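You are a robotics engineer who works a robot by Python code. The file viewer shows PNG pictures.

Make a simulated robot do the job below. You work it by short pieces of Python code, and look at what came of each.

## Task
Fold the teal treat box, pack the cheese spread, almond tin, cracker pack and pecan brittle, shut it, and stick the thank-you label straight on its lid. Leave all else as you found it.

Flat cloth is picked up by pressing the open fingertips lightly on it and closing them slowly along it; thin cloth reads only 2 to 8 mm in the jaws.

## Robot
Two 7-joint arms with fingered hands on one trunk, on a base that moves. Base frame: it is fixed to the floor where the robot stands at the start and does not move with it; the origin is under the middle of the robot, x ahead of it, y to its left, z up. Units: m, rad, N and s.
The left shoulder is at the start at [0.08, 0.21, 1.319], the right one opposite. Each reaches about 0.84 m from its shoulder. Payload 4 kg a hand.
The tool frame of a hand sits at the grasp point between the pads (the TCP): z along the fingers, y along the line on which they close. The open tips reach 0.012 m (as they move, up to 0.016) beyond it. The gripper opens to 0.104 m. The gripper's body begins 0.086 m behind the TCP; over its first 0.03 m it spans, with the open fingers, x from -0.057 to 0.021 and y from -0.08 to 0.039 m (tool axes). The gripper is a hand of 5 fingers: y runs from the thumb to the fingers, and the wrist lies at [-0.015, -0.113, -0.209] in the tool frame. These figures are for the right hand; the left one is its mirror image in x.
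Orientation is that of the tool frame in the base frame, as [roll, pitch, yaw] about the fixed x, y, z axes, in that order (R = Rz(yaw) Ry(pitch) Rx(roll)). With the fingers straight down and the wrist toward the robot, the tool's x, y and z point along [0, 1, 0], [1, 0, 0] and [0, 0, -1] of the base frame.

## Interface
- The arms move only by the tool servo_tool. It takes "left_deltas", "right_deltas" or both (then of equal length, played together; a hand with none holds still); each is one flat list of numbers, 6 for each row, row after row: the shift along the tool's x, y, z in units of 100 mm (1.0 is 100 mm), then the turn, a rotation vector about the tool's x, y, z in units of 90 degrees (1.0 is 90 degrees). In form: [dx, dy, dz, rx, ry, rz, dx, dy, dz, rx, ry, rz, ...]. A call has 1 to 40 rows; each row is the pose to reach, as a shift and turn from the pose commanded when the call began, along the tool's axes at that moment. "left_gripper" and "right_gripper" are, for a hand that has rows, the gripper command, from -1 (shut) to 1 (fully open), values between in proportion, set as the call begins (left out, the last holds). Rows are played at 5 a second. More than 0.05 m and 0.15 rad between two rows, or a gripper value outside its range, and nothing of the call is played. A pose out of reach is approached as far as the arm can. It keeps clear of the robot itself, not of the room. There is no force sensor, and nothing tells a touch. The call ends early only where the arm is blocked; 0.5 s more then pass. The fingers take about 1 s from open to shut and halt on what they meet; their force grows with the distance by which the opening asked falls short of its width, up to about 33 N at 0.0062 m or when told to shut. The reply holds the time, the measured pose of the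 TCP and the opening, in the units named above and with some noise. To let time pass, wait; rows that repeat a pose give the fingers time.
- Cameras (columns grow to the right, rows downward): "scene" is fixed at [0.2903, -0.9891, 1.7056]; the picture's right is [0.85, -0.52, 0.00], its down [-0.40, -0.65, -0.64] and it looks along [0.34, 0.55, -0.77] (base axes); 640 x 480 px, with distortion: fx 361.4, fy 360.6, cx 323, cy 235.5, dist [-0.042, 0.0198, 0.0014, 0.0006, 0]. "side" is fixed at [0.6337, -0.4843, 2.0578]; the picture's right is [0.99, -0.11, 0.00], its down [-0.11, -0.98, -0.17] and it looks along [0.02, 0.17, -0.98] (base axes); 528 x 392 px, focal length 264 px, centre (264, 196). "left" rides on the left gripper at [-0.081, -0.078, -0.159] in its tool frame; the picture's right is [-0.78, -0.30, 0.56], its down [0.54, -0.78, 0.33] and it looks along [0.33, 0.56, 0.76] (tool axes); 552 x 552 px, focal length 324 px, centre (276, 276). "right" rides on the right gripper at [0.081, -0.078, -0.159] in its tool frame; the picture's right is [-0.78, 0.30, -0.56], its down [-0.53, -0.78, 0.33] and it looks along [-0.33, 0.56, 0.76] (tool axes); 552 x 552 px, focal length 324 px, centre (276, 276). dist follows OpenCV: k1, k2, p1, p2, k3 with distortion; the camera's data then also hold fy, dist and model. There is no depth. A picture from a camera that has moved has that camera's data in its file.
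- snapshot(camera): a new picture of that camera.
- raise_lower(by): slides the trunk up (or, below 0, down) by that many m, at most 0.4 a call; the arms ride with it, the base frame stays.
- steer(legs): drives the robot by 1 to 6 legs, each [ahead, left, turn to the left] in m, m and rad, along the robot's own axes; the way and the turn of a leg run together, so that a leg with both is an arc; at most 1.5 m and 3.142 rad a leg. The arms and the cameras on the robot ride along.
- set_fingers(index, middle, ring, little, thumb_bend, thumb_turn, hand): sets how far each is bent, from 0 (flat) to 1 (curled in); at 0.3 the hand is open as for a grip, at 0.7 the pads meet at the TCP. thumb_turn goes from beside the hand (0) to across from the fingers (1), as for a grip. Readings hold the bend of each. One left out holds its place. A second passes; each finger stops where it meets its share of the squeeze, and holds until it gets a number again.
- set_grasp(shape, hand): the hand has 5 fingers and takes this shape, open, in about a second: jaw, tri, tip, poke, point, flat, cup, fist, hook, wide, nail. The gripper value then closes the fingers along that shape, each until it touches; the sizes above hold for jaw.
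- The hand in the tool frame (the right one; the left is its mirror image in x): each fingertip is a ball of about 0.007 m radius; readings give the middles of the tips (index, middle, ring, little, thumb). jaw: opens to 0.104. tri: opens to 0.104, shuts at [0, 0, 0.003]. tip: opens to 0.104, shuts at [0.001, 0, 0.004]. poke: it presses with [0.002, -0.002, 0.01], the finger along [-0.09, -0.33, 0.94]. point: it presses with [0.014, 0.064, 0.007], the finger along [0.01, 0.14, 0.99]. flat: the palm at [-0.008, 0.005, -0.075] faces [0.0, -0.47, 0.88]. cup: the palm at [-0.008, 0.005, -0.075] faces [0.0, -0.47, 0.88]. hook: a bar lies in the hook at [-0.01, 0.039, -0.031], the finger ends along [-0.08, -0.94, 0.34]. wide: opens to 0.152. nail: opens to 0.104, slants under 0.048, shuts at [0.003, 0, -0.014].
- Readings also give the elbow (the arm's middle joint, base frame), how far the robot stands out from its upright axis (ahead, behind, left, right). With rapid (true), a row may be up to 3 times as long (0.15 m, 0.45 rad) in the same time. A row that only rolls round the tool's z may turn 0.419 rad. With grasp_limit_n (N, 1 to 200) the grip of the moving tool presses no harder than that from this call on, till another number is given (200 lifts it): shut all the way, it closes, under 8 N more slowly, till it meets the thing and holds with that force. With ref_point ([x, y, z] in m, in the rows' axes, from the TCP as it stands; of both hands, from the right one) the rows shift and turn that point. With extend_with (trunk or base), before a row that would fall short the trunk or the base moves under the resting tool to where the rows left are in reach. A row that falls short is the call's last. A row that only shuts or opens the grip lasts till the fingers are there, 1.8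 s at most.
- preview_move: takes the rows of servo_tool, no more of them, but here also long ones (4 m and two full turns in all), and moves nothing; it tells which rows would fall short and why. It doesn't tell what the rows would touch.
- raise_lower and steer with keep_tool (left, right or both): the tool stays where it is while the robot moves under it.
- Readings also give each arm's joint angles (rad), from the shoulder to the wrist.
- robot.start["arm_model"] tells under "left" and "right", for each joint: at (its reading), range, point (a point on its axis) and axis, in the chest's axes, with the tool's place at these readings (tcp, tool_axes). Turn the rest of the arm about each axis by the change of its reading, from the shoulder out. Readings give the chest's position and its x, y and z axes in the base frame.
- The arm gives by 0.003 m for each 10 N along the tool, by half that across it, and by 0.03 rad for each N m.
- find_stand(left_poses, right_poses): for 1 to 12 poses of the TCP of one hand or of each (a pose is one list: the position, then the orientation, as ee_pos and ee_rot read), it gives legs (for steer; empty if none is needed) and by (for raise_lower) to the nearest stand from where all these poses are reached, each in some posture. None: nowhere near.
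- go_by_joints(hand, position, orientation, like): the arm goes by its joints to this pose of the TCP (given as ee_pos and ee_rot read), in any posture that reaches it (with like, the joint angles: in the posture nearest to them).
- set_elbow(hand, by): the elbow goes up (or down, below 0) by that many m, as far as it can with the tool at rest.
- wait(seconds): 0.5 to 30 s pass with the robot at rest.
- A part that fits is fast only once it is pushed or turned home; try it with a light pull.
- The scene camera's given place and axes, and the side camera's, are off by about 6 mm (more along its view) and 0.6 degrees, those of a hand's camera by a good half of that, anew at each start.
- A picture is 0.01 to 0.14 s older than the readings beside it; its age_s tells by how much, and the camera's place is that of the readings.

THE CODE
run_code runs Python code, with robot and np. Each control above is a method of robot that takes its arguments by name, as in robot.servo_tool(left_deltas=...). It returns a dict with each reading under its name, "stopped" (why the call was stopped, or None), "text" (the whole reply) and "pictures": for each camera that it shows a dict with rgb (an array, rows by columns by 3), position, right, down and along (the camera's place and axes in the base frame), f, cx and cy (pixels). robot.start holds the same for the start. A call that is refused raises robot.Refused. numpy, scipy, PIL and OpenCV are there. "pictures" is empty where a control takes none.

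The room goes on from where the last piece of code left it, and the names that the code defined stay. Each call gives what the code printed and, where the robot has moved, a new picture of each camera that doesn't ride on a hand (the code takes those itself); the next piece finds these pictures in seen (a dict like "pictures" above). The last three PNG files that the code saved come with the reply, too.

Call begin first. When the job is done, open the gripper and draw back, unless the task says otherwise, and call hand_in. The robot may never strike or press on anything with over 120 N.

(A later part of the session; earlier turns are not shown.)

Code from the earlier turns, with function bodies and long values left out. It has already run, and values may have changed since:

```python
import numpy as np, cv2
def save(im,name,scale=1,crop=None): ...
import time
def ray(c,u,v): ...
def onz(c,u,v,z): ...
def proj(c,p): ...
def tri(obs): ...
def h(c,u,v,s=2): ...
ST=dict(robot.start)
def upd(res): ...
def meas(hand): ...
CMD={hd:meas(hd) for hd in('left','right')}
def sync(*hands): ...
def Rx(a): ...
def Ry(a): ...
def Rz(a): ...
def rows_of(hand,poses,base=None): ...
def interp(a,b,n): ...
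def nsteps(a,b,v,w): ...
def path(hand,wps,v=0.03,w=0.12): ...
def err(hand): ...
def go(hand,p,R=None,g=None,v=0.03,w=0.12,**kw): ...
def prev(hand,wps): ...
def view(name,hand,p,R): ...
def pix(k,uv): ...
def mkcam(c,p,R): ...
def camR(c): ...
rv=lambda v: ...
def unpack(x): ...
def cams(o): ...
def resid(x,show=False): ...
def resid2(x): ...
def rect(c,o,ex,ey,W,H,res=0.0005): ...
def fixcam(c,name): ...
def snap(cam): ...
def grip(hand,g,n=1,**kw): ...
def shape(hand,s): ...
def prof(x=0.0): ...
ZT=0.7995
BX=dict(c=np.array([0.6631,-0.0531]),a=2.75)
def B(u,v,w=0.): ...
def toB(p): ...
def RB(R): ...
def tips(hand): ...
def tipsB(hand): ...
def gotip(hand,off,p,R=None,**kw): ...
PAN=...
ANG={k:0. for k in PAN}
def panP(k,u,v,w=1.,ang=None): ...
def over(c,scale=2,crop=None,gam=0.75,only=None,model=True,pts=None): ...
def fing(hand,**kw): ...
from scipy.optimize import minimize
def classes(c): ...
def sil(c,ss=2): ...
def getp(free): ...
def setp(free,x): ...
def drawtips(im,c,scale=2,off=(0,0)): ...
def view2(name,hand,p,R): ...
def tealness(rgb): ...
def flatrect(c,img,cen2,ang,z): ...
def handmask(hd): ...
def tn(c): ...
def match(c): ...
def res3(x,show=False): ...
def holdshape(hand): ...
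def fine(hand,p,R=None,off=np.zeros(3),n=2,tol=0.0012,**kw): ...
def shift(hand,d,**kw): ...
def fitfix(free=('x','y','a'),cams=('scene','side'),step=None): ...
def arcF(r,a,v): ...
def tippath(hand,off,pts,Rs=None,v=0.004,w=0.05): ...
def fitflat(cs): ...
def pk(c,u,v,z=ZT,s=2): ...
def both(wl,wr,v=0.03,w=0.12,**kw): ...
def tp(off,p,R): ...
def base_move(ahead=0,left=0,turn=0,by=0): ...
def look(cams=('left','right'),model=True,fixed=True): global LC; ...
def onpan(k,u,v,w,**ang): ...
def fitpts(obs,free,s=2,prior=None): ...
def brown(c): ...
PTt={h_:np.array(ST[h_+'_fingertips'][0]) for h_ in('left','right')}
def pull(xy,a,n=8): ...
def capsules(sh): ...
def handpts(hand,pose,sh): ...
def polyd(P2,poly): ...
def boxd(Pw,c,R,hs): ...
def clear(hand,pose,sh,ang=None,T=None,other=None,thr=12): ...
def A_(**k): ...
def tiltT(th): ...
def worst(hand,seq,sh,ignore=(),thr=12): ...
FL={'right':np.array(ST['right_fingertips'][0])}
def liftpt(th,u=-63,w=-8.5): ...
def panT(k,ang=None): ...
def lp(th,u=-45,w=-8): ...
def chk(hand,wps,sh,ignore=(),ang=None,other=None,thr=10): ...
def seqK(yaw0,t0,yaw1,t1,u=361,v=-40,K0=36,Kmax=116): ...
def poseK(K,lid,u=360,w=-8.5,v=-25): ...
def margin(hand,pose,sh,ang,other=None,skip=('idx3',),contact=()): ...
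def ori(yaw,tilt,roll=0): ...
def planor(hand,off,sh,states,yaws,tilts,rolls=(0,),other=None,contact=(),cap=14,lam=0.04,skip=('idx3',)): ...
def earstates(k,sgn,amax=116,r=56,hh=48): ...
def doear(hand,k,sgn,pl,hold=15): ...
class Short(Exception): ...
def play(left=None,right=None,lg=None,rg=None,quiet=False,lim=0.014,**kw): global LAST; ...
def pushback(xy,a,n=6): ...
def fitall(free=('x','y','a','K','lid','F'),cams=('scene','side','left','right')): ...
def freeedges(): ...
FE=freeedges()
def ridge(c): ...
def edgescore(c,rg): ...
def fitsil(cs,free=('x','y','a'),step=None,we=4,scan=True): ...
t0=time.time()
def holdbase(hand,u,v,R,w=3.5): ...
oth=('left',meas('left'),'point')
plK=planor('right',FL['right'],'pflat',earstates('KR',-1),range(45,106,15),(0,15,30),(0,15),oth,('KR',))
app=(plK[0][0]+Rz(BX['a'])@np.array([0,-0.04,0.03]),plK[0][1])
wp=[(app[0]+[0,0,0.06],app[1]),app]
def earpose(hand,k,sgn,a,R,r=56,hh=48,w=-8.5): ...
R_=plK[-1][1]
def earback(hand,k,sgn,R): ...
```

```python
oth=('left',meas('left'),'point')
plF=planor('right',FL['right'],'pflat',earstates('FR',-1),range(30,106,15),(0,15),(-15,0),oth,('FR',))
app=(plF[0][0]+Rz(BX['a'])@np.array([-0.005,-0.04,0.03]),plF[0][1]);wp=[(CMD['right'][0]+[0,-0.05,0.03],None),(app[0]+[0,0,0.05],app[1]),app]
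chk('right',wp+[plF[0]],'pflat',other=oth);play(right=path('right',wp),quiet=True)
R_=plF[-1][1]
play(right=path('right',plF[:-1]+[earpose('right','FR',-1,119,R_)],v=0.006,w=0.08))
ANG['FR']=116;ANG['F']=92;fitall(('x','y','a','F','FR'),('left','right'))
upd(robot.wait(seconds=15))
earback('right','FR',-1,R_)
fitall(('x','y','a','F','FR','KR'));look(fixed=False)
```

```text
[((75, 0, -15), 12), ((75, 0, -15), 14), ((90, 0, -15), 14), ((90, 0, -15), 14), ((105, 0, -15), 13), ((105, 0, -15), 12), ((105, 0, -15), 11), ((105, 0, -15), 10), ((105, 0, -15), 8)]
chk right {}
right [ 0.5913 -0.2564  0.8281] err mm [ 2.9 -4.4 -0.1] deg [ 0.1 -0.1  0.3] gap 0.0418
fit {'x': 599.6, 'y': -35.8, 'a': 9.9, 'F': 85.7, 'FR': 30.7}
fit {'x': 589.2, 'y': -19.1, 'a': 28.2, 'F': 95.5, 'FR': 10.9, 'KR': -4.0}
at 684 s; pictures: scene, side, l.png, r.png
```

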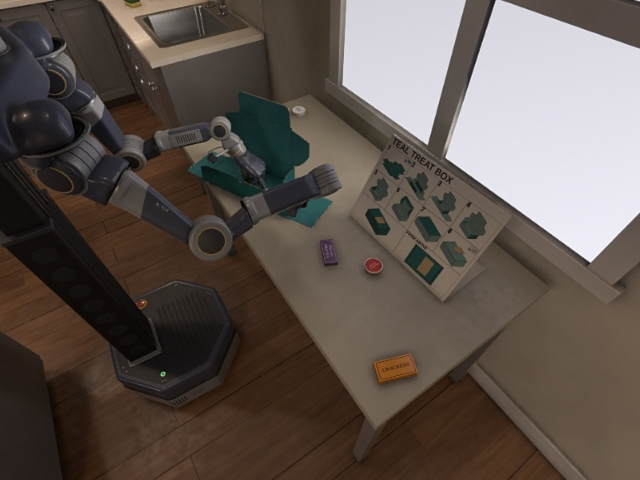

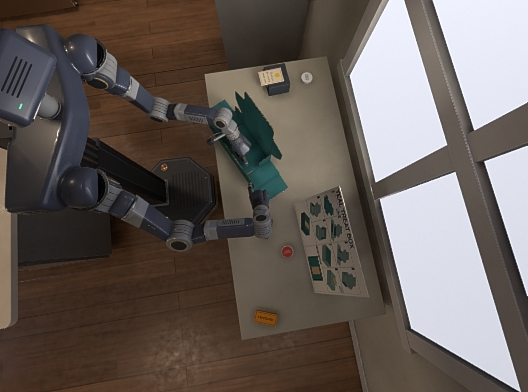

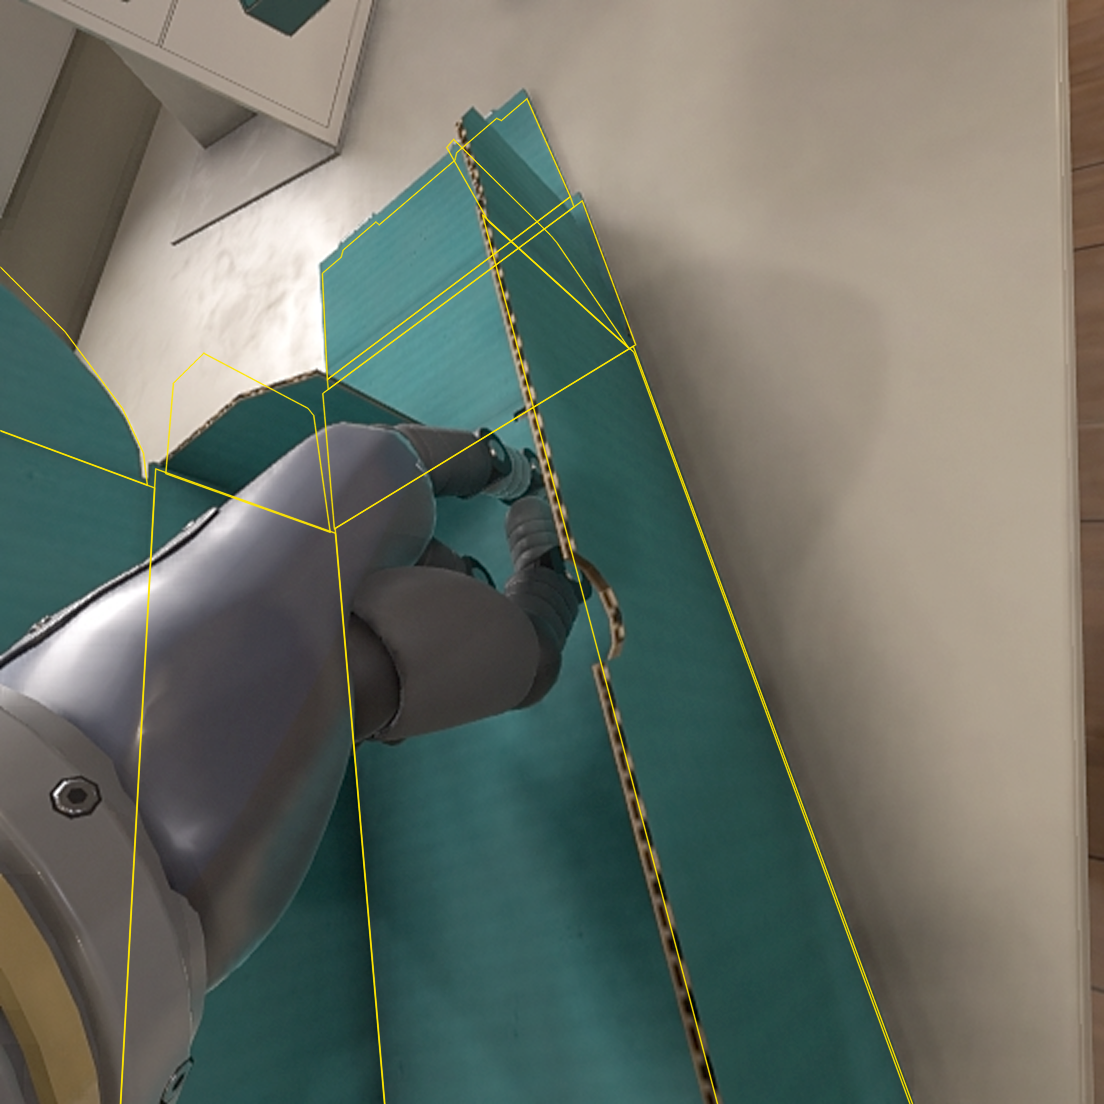

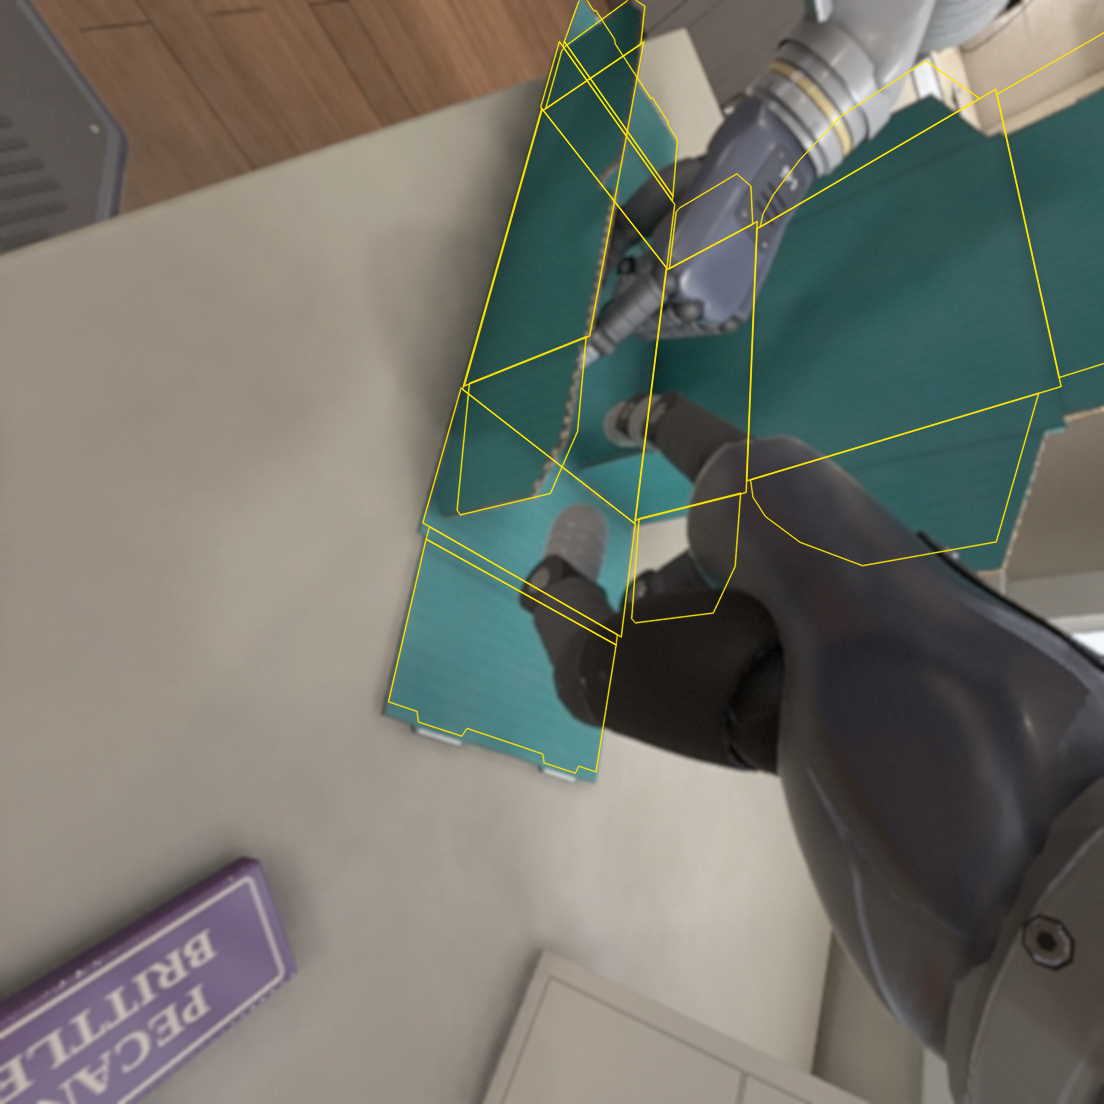

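```python
ANG.update(KR=88,FR=3,F=95,K=89,lid=0)
print(tipsB('left')[0],tipsB('right')[0])
play(left=path('left',[(CMD['left'][0]+[0.003,0,0.13],None)],v=0.012),right=path('right',[(CMD['right'][0]+[-0.01,-0.04,0.06],None)],v=0.012))
fitall(('x','y','a','K','lid','F','FR','KR'));look()
```

```text
[-31.1 -80.4   9.1] [ -81.3 -191.1  122.4]
left [ 0.5737 -0.0461  0.9383] err mm [ 1.6  0.6 -1.7] deg [ 0.3 -0.1  0.1] gap 0.0961
right [ 0.6349 -0.3491  0.9658] err mm [ 0.5 -0.8 -0.8] deg [ 0.2  0.1 -0.2] gap 0.0441
fit {'x': 592.4, 'y': -21.9, 'a': 28.0, 'K': 85.9, 'lid': 0.4, 'F': 95.4, 'FR': 4.6, 'KR': 89.4}
at 687 s; pictures: scene, side, l.png, r.png, s.png
```

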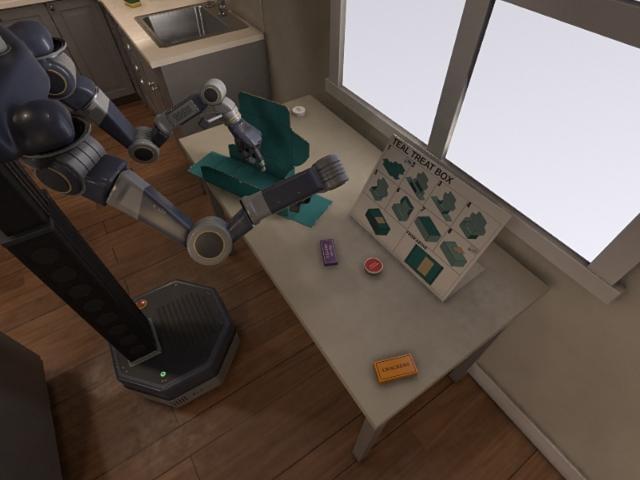

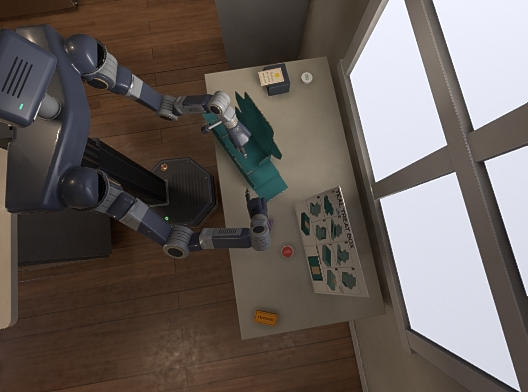

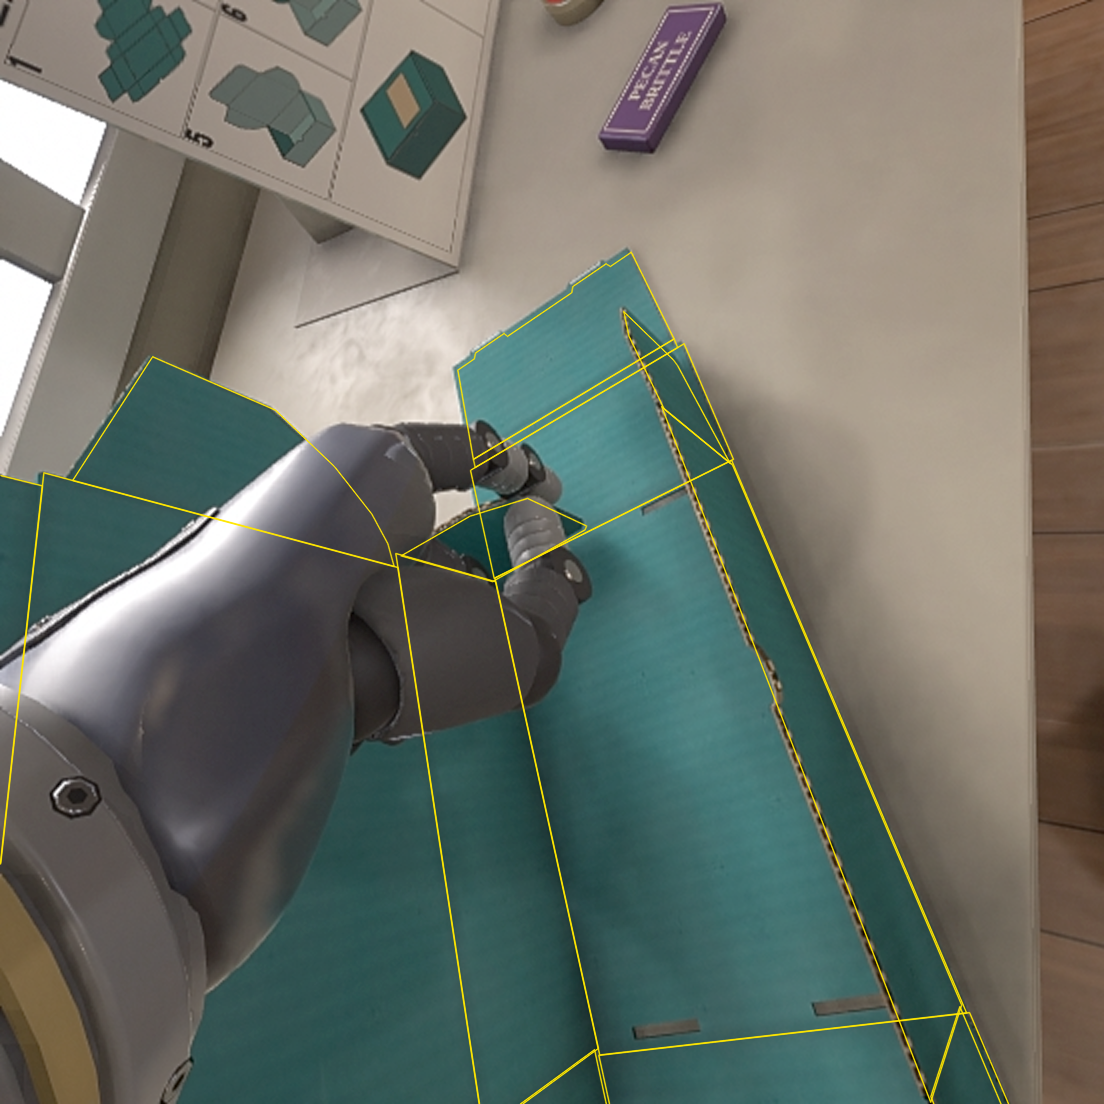

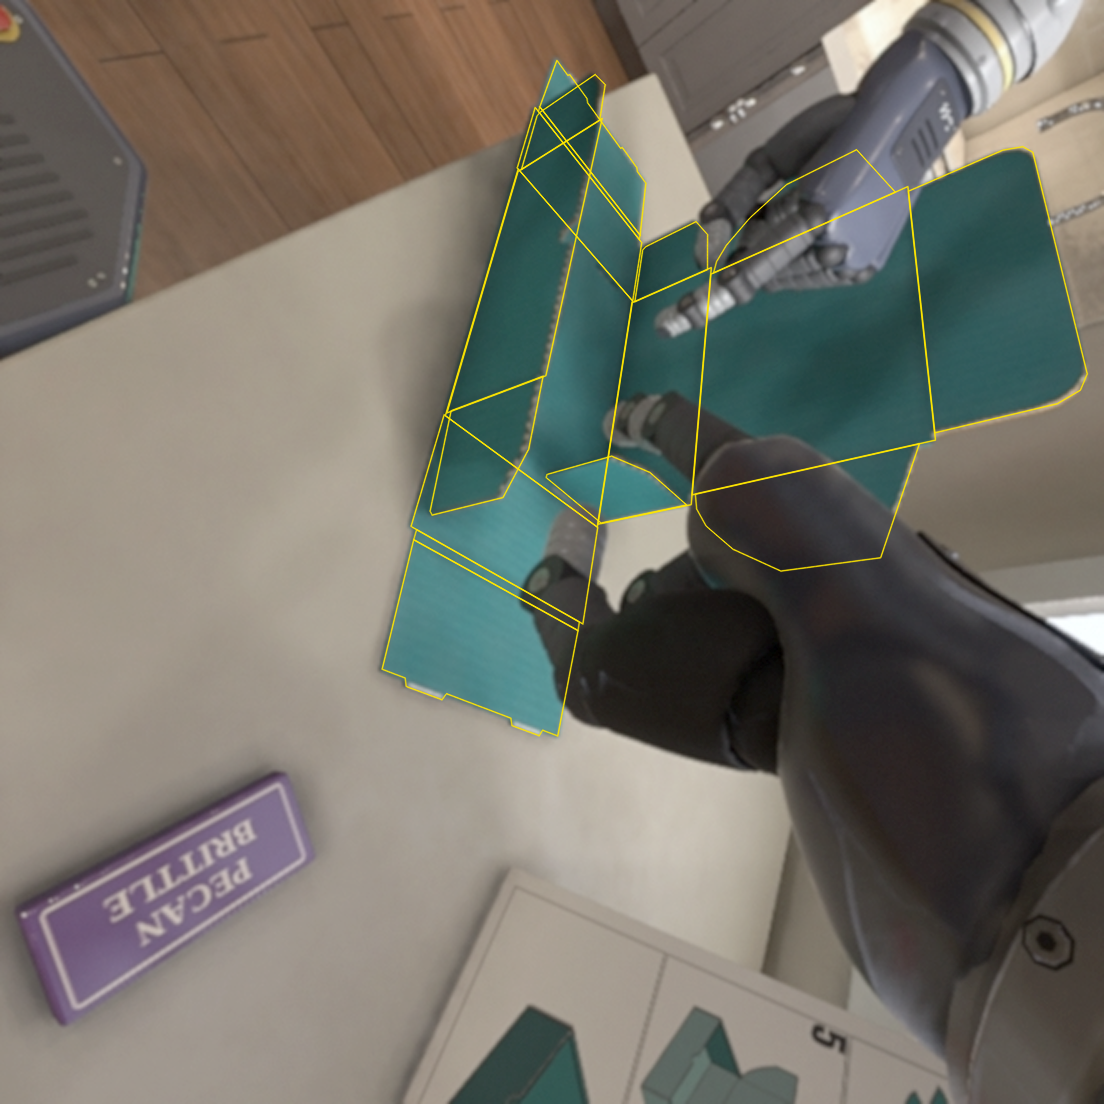

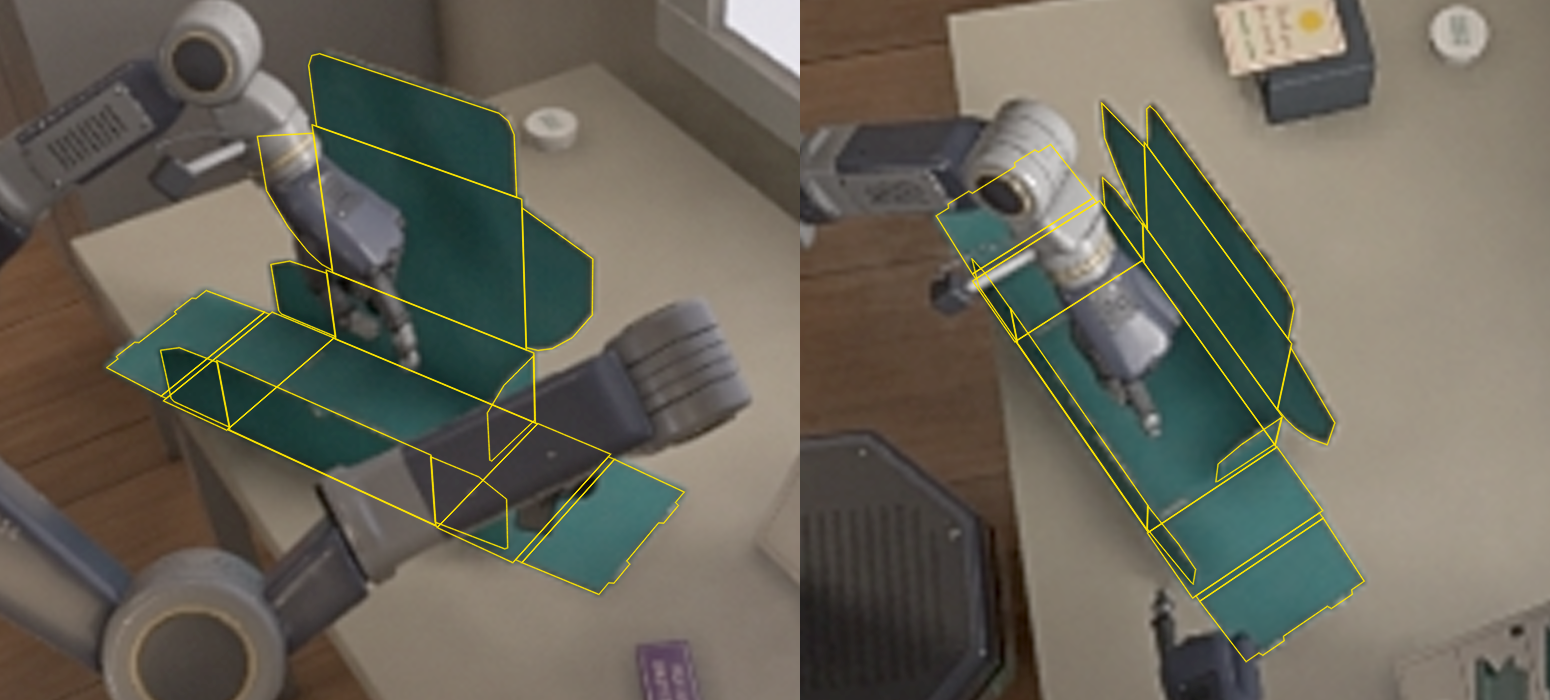

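```python
shape('right','point');PTt['right']=np.array(ST['right_fingertips'][0])
Rl=ori(-40,8);Rr=ori(0,8)
wl=[tp(PTt['left'],B(25,70,130),Rl),tp(PTt['left'],B(55,70,16),Rl)]
wr=[tp(PTt['right'],B(0,-270,130),ori(25,5)),tp(PTt['right'],B(90,-235,90),Rr),tp(PTt['right'],B(90,-235,18),Rr)]
chk('left',wl,'point');chk('right',wr,'point')
play(left=path('left',wl),right=path('right',wr))
gotip('right',PTt['right'],B(90,-235,4.5),v=0.004)
c0,a0=BX['c'].copy(),BX['a'];wl=[];wr=[]
for t in np.linspace(0,1,9):
    BX['c']=c0+(np.array([0.568,-0.028])-c0)*t;BX['a']=a0+(3-a0)*t
    wl.append(tp(PTt['left'],B(67,70,16),ori(-40+10*t,8)));wr.append(tp(PTt['right'],B(76,-235,4.5),ori(10*t,8)))
both(wl,wr,v=0.006)
fitall(('x','y','a','K','lid','F'));look(cams=())
```

```text
chk left {'palm/WL': -4, 'lit1/WL': 0, 'palm/lid': 3, 'idx3/base': 6, 'lit1/KL': 6, 'ring1/WL': 6, 'idx2/K': 7, 'ring1/lid': 7, 'idx3/K': 8, 'palm/K': 8, 'lit2/KL': 8, 'ring1/K': 9, 'idx3/table': 9, 'palm/KL': 10}
chk right {'idx3/table': 10}
left [0.5474 0.0925 0.8227] err mm [-2.7  0.4 -2. ] deg [-0.1  0.2 -0.1] gap 0.0961
right [ 0.7341 -0.2309  0.8243] err mm [ 0.  -2.2 -1.5] deg [0.  0.2 0.2] gap 0.0
right [ 0.7354 -0.23    0.8141] err mm [ 1.3 -1.3  1.8] deg [ 0.2 -0.2  0.3] gap 0.0
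left [0.5831 0.0866 0.8231] err mm [ 1.1  0.7 -1.6] deg [ 0.1 -0.   0. ] gap 0.0961
right [ 0.6009 -0.2857  0.8132] err mm [2.  0.7 0.9] deg [ 0.2 -0.6  0.1] gap 0.0961
fit {'x': 565.8, 'y': -15.7, 'a': 2.5, 'K': 84.5, 'lid': -0.7, 'F': 95.3}
at 699 s; pictures: scene, side, s.png
```

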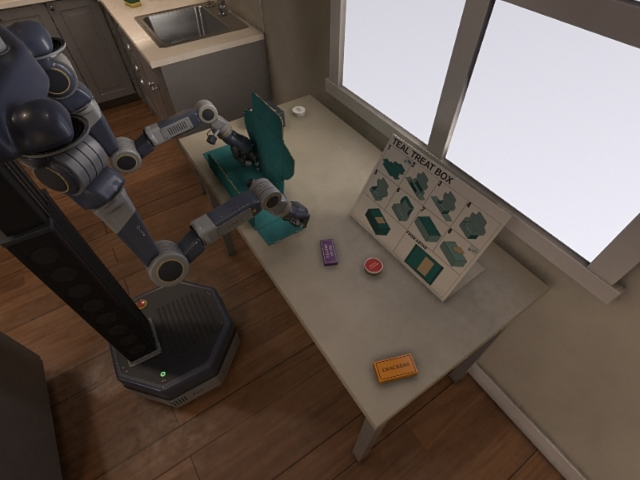

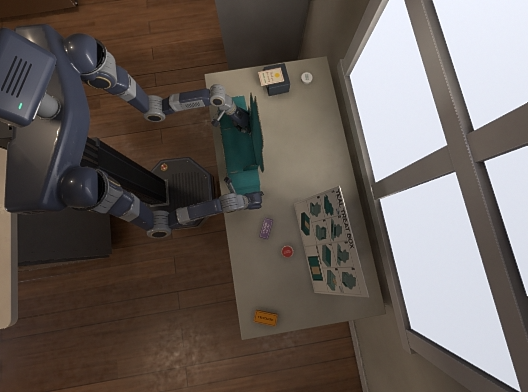

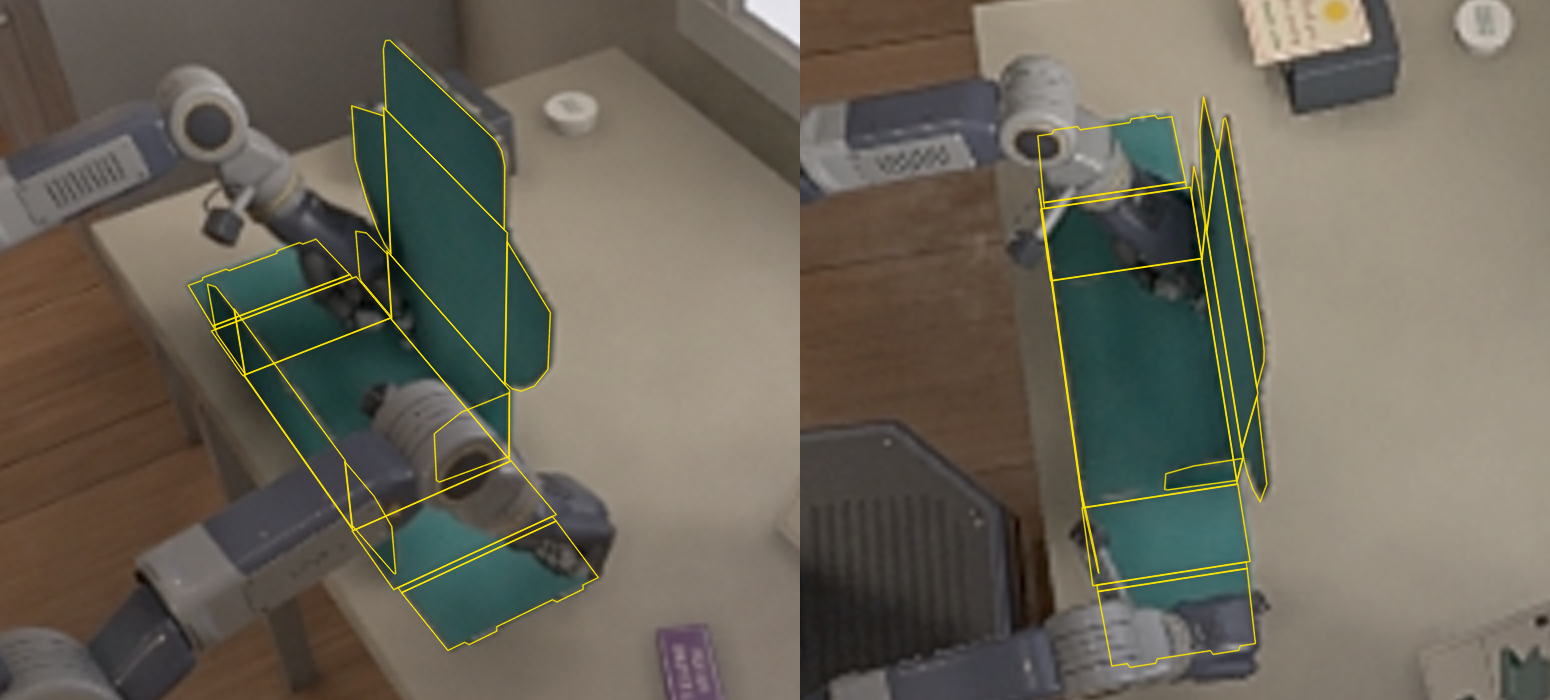

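```python
both([tp(PTt['left'],B(45,75,50),CMD['left'][1]),tp(PTt['left'],B(10,60,110),ori(-55,6))],[(CMD['right'][0]+[0.01,0,0.01],None),(CMD['right'][0]+[0.01,0,0.12],None)],quiet=True)
fitall(('x','y','a','K','lid'),('scene','side'))
holdbase('left',10,10,ori(-62,6))
oth=('left',meas('left'),'point')
Rr=ori(30,12)
def fp(a,w=9.5,u=-140): return tp(PTt['right'],onpan('F',u,-65,w,F=a),Rr)
print(worst('right',[(fp(a),A_(F=a),None,oth) for a in(95,85,75)],'point'))
wr=[tp(PTt['right'],B(-20,-130,140),Rr),tp(PTt['right'],B(-45,-65,110),Rr),fp(95,20)]
chk('right',wr,'point',other=oth);play(right=path('right',wr),quiet=True)
play(right=path('right',[fp(95),fp(85),fp(76)],v=0.005));upd(robot.wait(seconds=5))
ANG['F']=76;fitall(('x','y','a','F'),('left','scene','side'))
play(right=path('right',[fp(85),fp(95,14)],v=0.006),quiet=True);upd(robot.wait(seconds=2))
ANG['F']=88;fitall(('x','y','a','F'),('left','scene','side'));look(fixed=False)
```

```text
fit {'x': 567.9, 'y': -13.2, 'a': 2.4, 'K': 84.3, 'lid': 0.5}
chk left {}
left [0.5616 0.0585 0.8136] err mm [3.9 0.4 3.6] deg [-1.3 -0.8 -0. ] gap 0.0001
{'idx3/F': 0, 'idx2/F': 5}
chk right {'th3/F': 8}
right [ 0.4455 -0.1274  0.8767] err mm [ 2.2 -1.  -0.6] deg [ 0.1  0.  -0. ] gap 0.096
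fit {'x': 566.6, 'y': -17.9, 'a': 2.8, 'F': 80.0}
fit {'x': 565.9, 'y': -18.7, 'a': 2.9, 'F': 84.7}
at 718 s; pictures: scene, side, l.png, r.png
```

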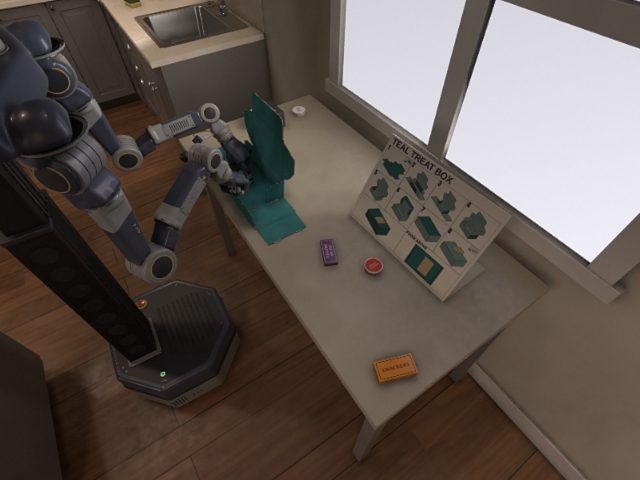

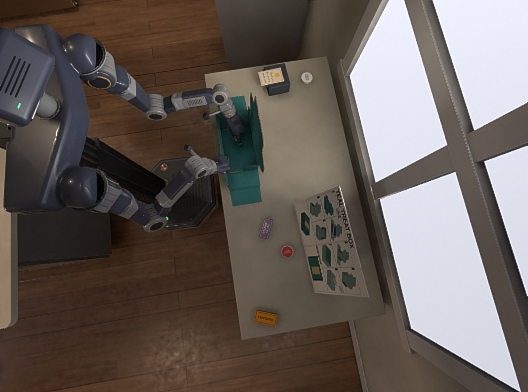

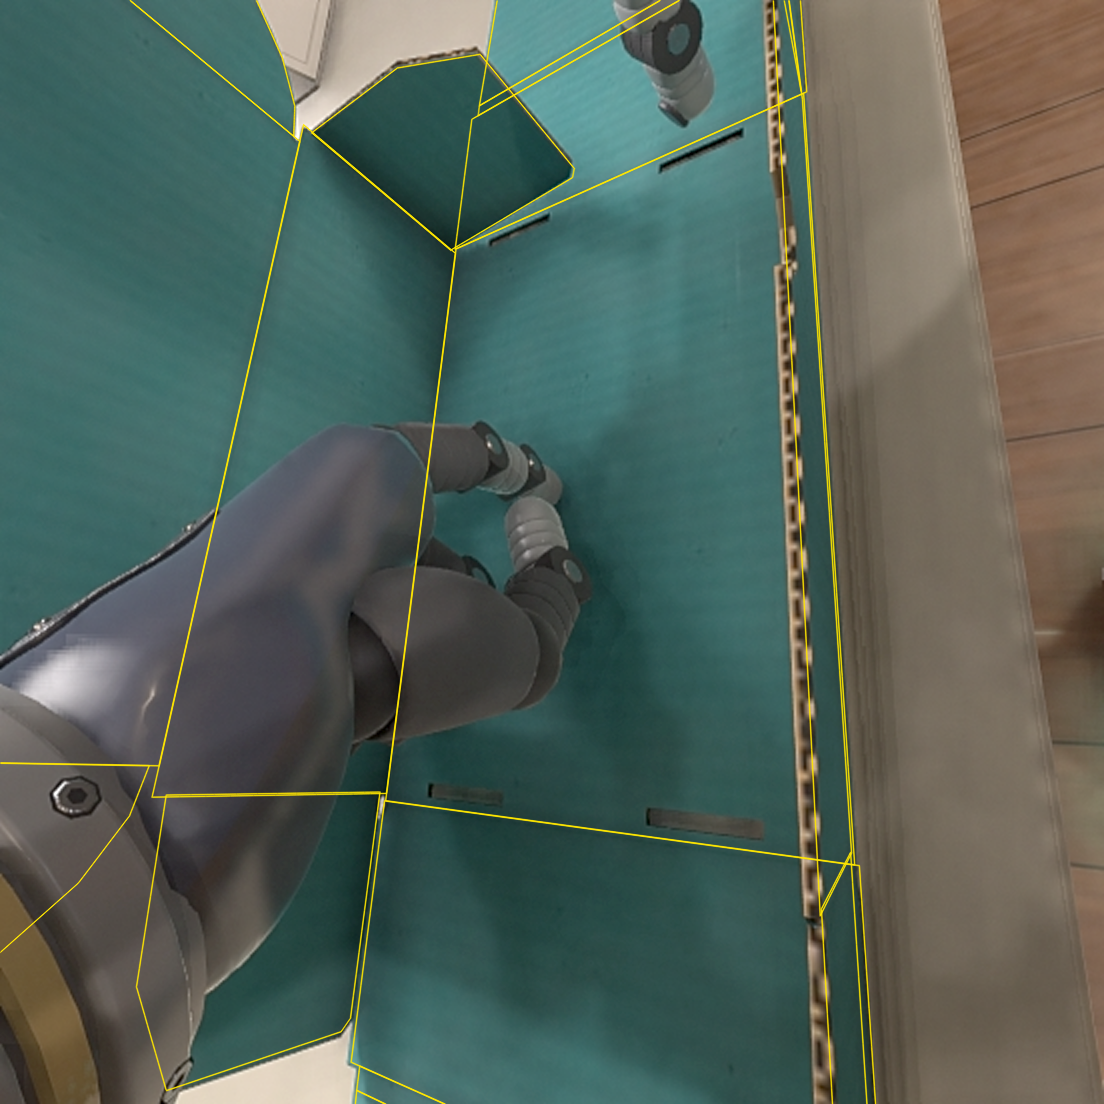

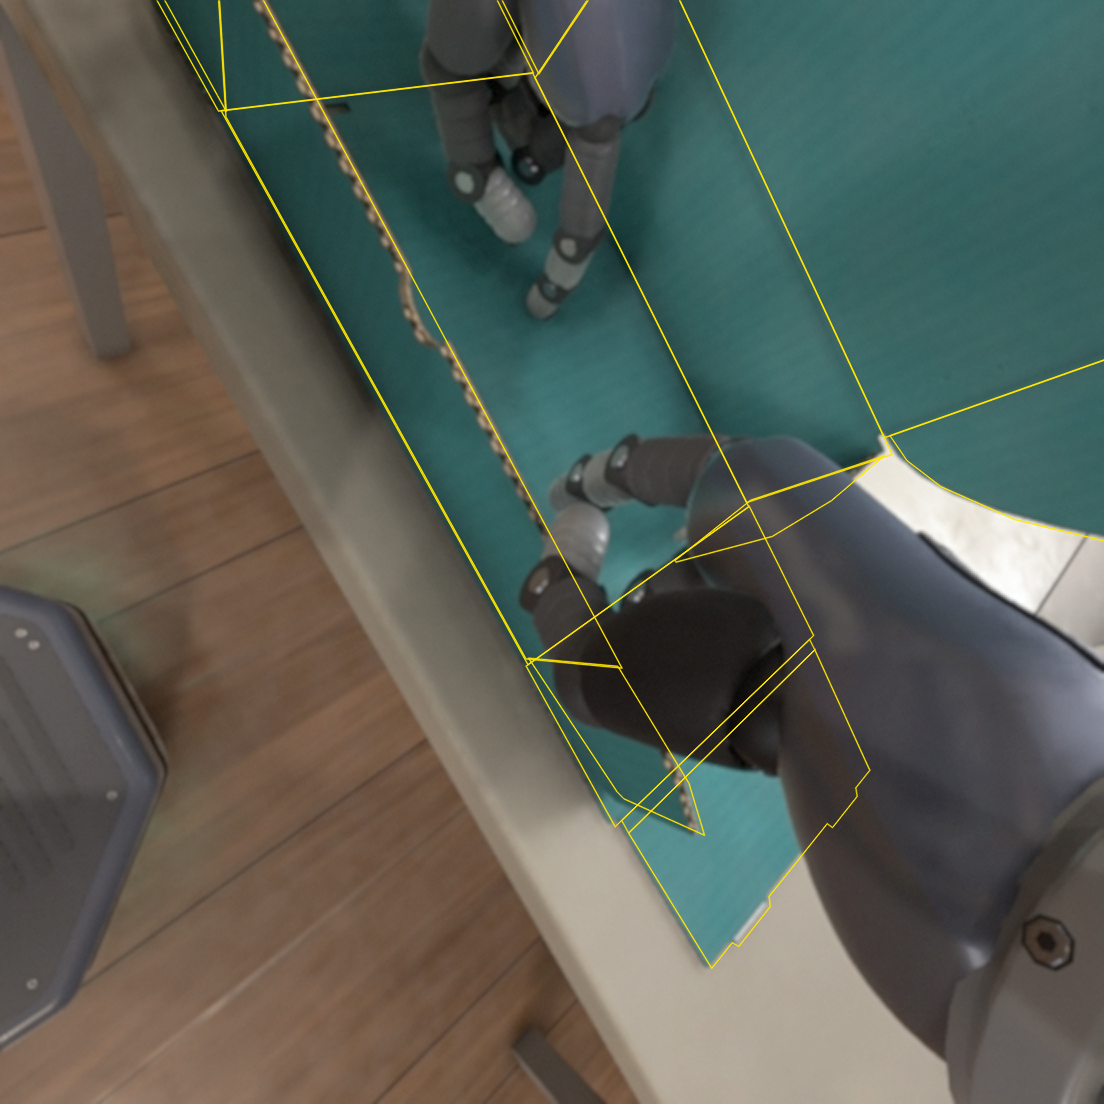

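```python
def earstates(k,sgn,amax=116,r=56,hh=22):
    u=(-76-hh) if k[0]=='F' else (77+hh)
    return [(onpan(k,u,sgn*(117+r),-8.5,**{k:a}),A_(**{k:a})) for a in [-12,5,22,40,58,76,90,103,amax]]
def earpose(hand,k,sgn,a,R,r=56,hh=22,w=-8.5):
    u=(-76-hh) if k[0]=='F' else (77+hh)
    return tp(FL[hand],onpan(k,u,sgn*(117+r),w,**{k:a}),R)
class Moved(Exception): pass
def guard(free=(),cams=('scene','side','left','right'),tol=7):
    x0=getp(('x','y','a'));fitsil([snap(k) for k in cams],('x','y','a')+tuple(free));d=getp(('x','y','a'))-x0
    if np.hypot(*d[:2])>tol or abs(d[2])>tol*0.4: look();raise Moved(d)
shift('right',[10,0,50],quiet=True);gotip('right',PTt['right'],B(-110,-200,120),ori(45,8),quiet=True)
fing('right',index=0.05);FL['right']=np.array(ST['right_fingertips'][0])
shift('left',[0,0,20],v=0.006,quiet=True);gotip('left',PTt['left'],B(-15,-35,20),ori(-68,6),quiet=True);gotip('left',PTt['left'],B(-15,-35,3.5),v=0.004)
guard(('F','K','lid'))
ANG['F']=88
oth=('left',meas('left'),'point')
plF=planor('right',FL['right'],'pflat',earstates('FR',-1),range(45,106,15),(0,15,30),(-15,0),oth,('FR',))
app=(plF[0][0]+Rz(BX['a'])@np.array([-0.01,-0.03,0.03]),plF[0][1]);wp=[(app[0]+[0,0,0.05],app[1]),app]
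chk('right',wp+[plF[0]],'pflat',other=oth);play(right=path('right',wp),quiet=True)
play(right=path('right',plF[:3],v=0.005,w=0.08));ANG['FR']=22;guard(('F','FR'))
play(right=path('right',plF[3:5],v=0.005,w=0.08));ANG['FR']=58;guard(('F','FR'));look(fixed=False)
```

```text
left [0.5408 0.0092 0.8137] err mm [2.  1.1 3.7] deg [-0.9 -0.4  0.1] gap 0.0
fit {'x': 567.0, 'y': -17.3, 'a': 2.9, 'F': 85.1, 'K': 82.3, 'lid': 4.2}
[((45, 0, -15), 12), ((60, 0, -15), 12), ((75, 0, -15), 12), ((90, 0, -15), 12), ((105, 0, -15), 12), ((105, 0, -15), 12), ((105, 0, -15), 11), ((105, 0, -15), 11), ((105, 0, -15), 10)]
chk right {}
right [ 0.5081 -0.2862  0.8086] err mm [ 0.6 -1.2 -0.2] deg [ 0.1  0.1 -0.1] gap 0.046
fit {'x': 566.8, 'y': -17.3, 'a': 3.0, 'F': 93.6, 'FR': 19.9}
right [ 0.5846 -0.2564  0.8071] err mm [ 1.2 -1.1 -2.8] deg [0.1 0.1 0.2] gap 0.0538
fit {'x': 567.0, 'y': -17.9, 'a': 3.0, 'F': 91.8, 'FR': 62.8}
at 737 s; pictures: scene, side, l.png, r.png
```

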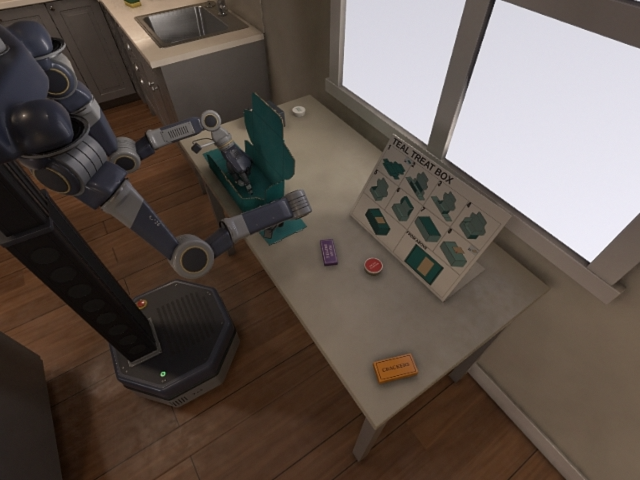

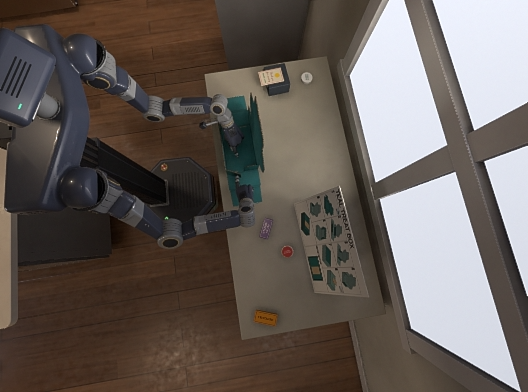

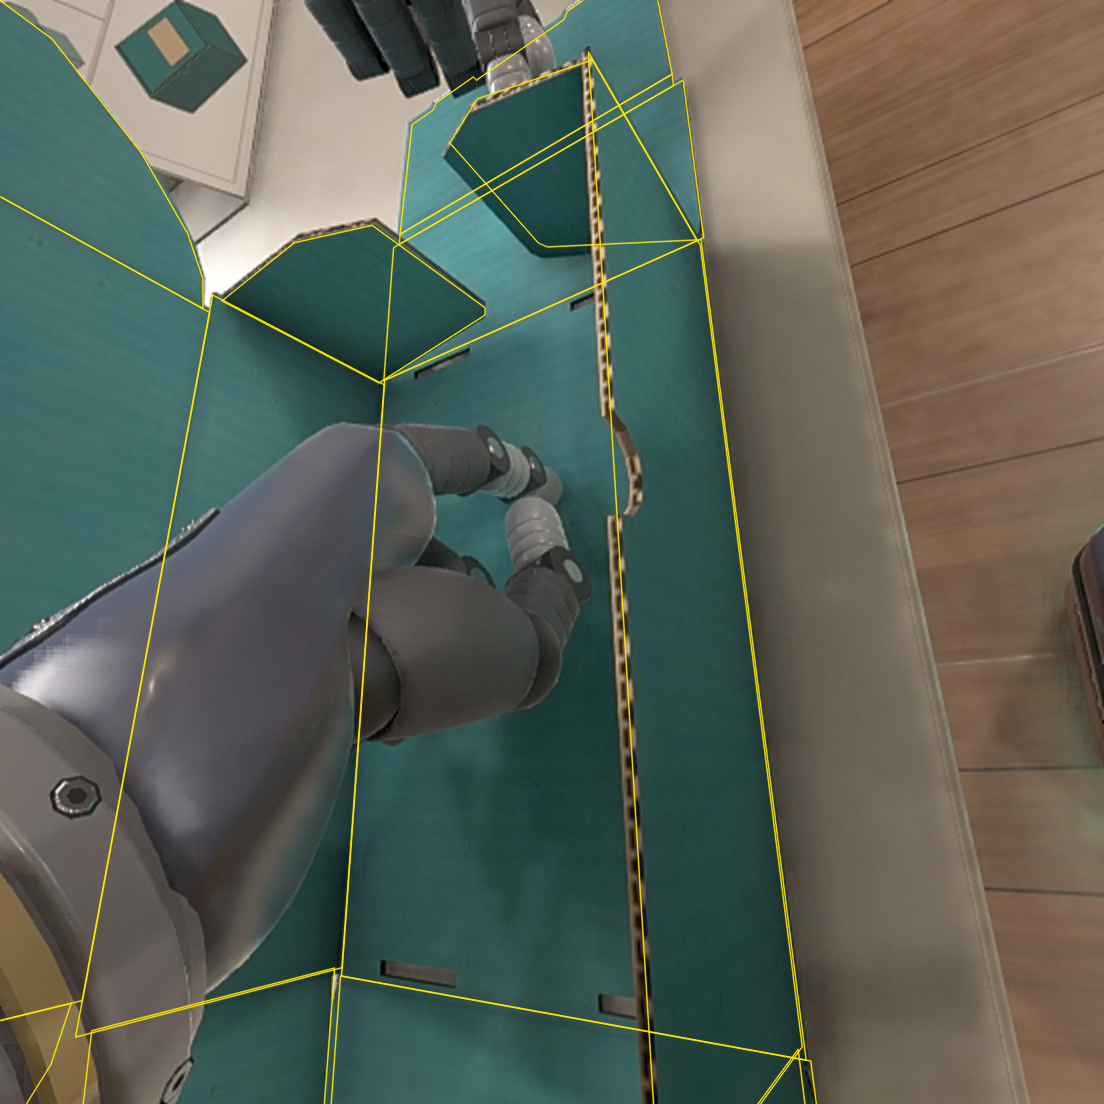

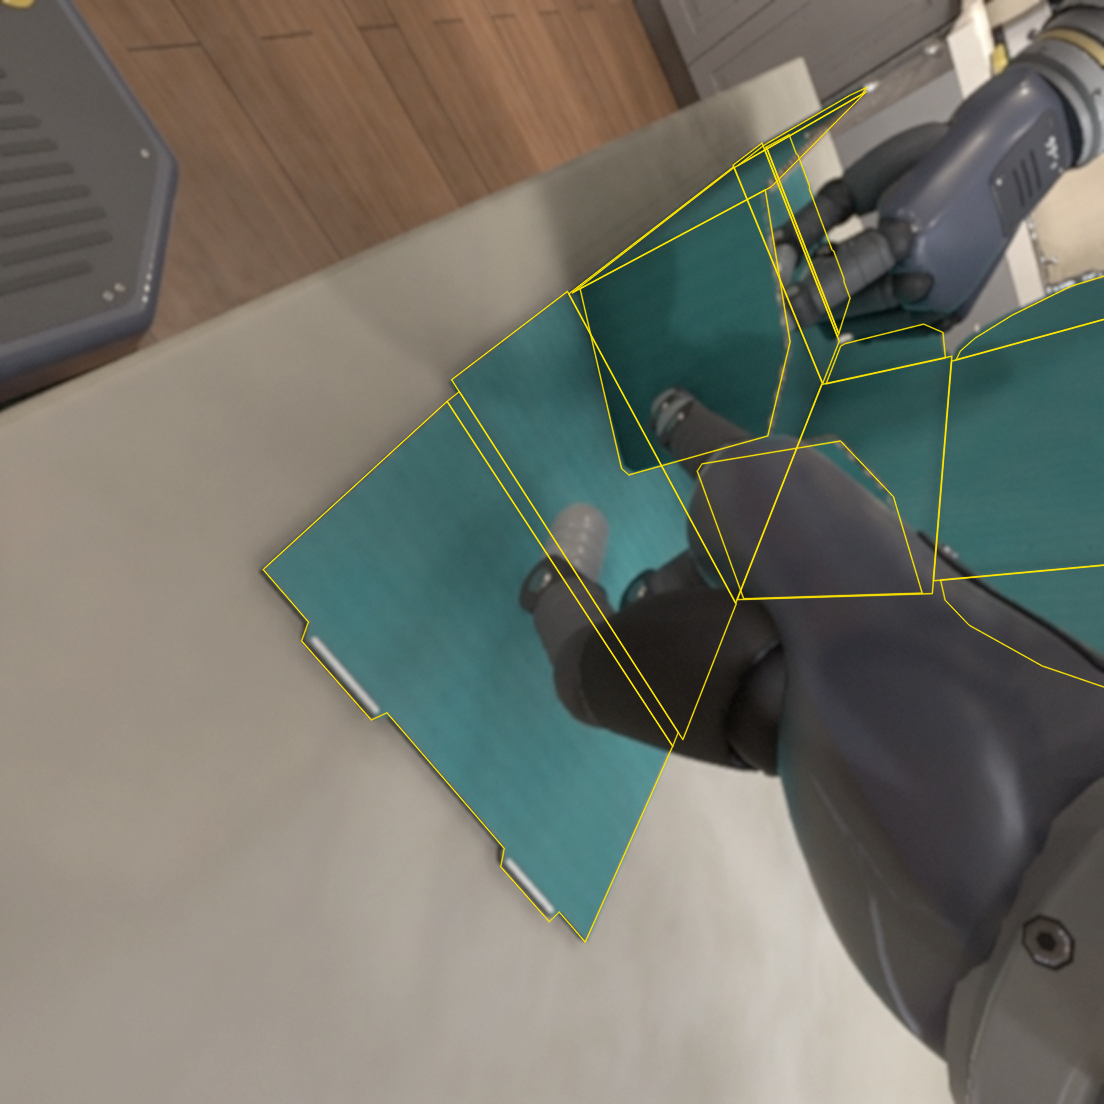

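```python
import inspect
play(right=path('right',plF[5:7],v=0.006),quiet=True);ANG['FR']=88
guard(('K','lid','F','FR'));print(BX,ANG);look()
```

```text
fit {'x': 567.6, 'y': -16.8, 'a': 3.2, 'K': 82.1, 'lid': 3.9, 'F': 89.0, 'FR': 98.4}
{'c': array([ 0.5676, -0.0168]), 'a': np.float64(3.221756228483082)} {'base': 0.0, 'F': np.float64(88.99722317664191), 'K': np.float64(82.11144484107069), 'lid': np.float64(3.879107072429332), 'tuck': 0.0, 'FL': 0.0, 'KL': 0.0, 'OL': 0.0, 'SL': 0.0, 'IL': 0.0, 'WL': 0.0, 'FR': np.float64(98.42089339667079), 'KR': np.float64(89.35499727192271), 'OR': 0.0, 'SR': 0.0, 'IR': 0.0, 'WR': 0.0, 'tilt': 0}
at 739 s; pictures: scene, side, l.png, r.png, s.png
```

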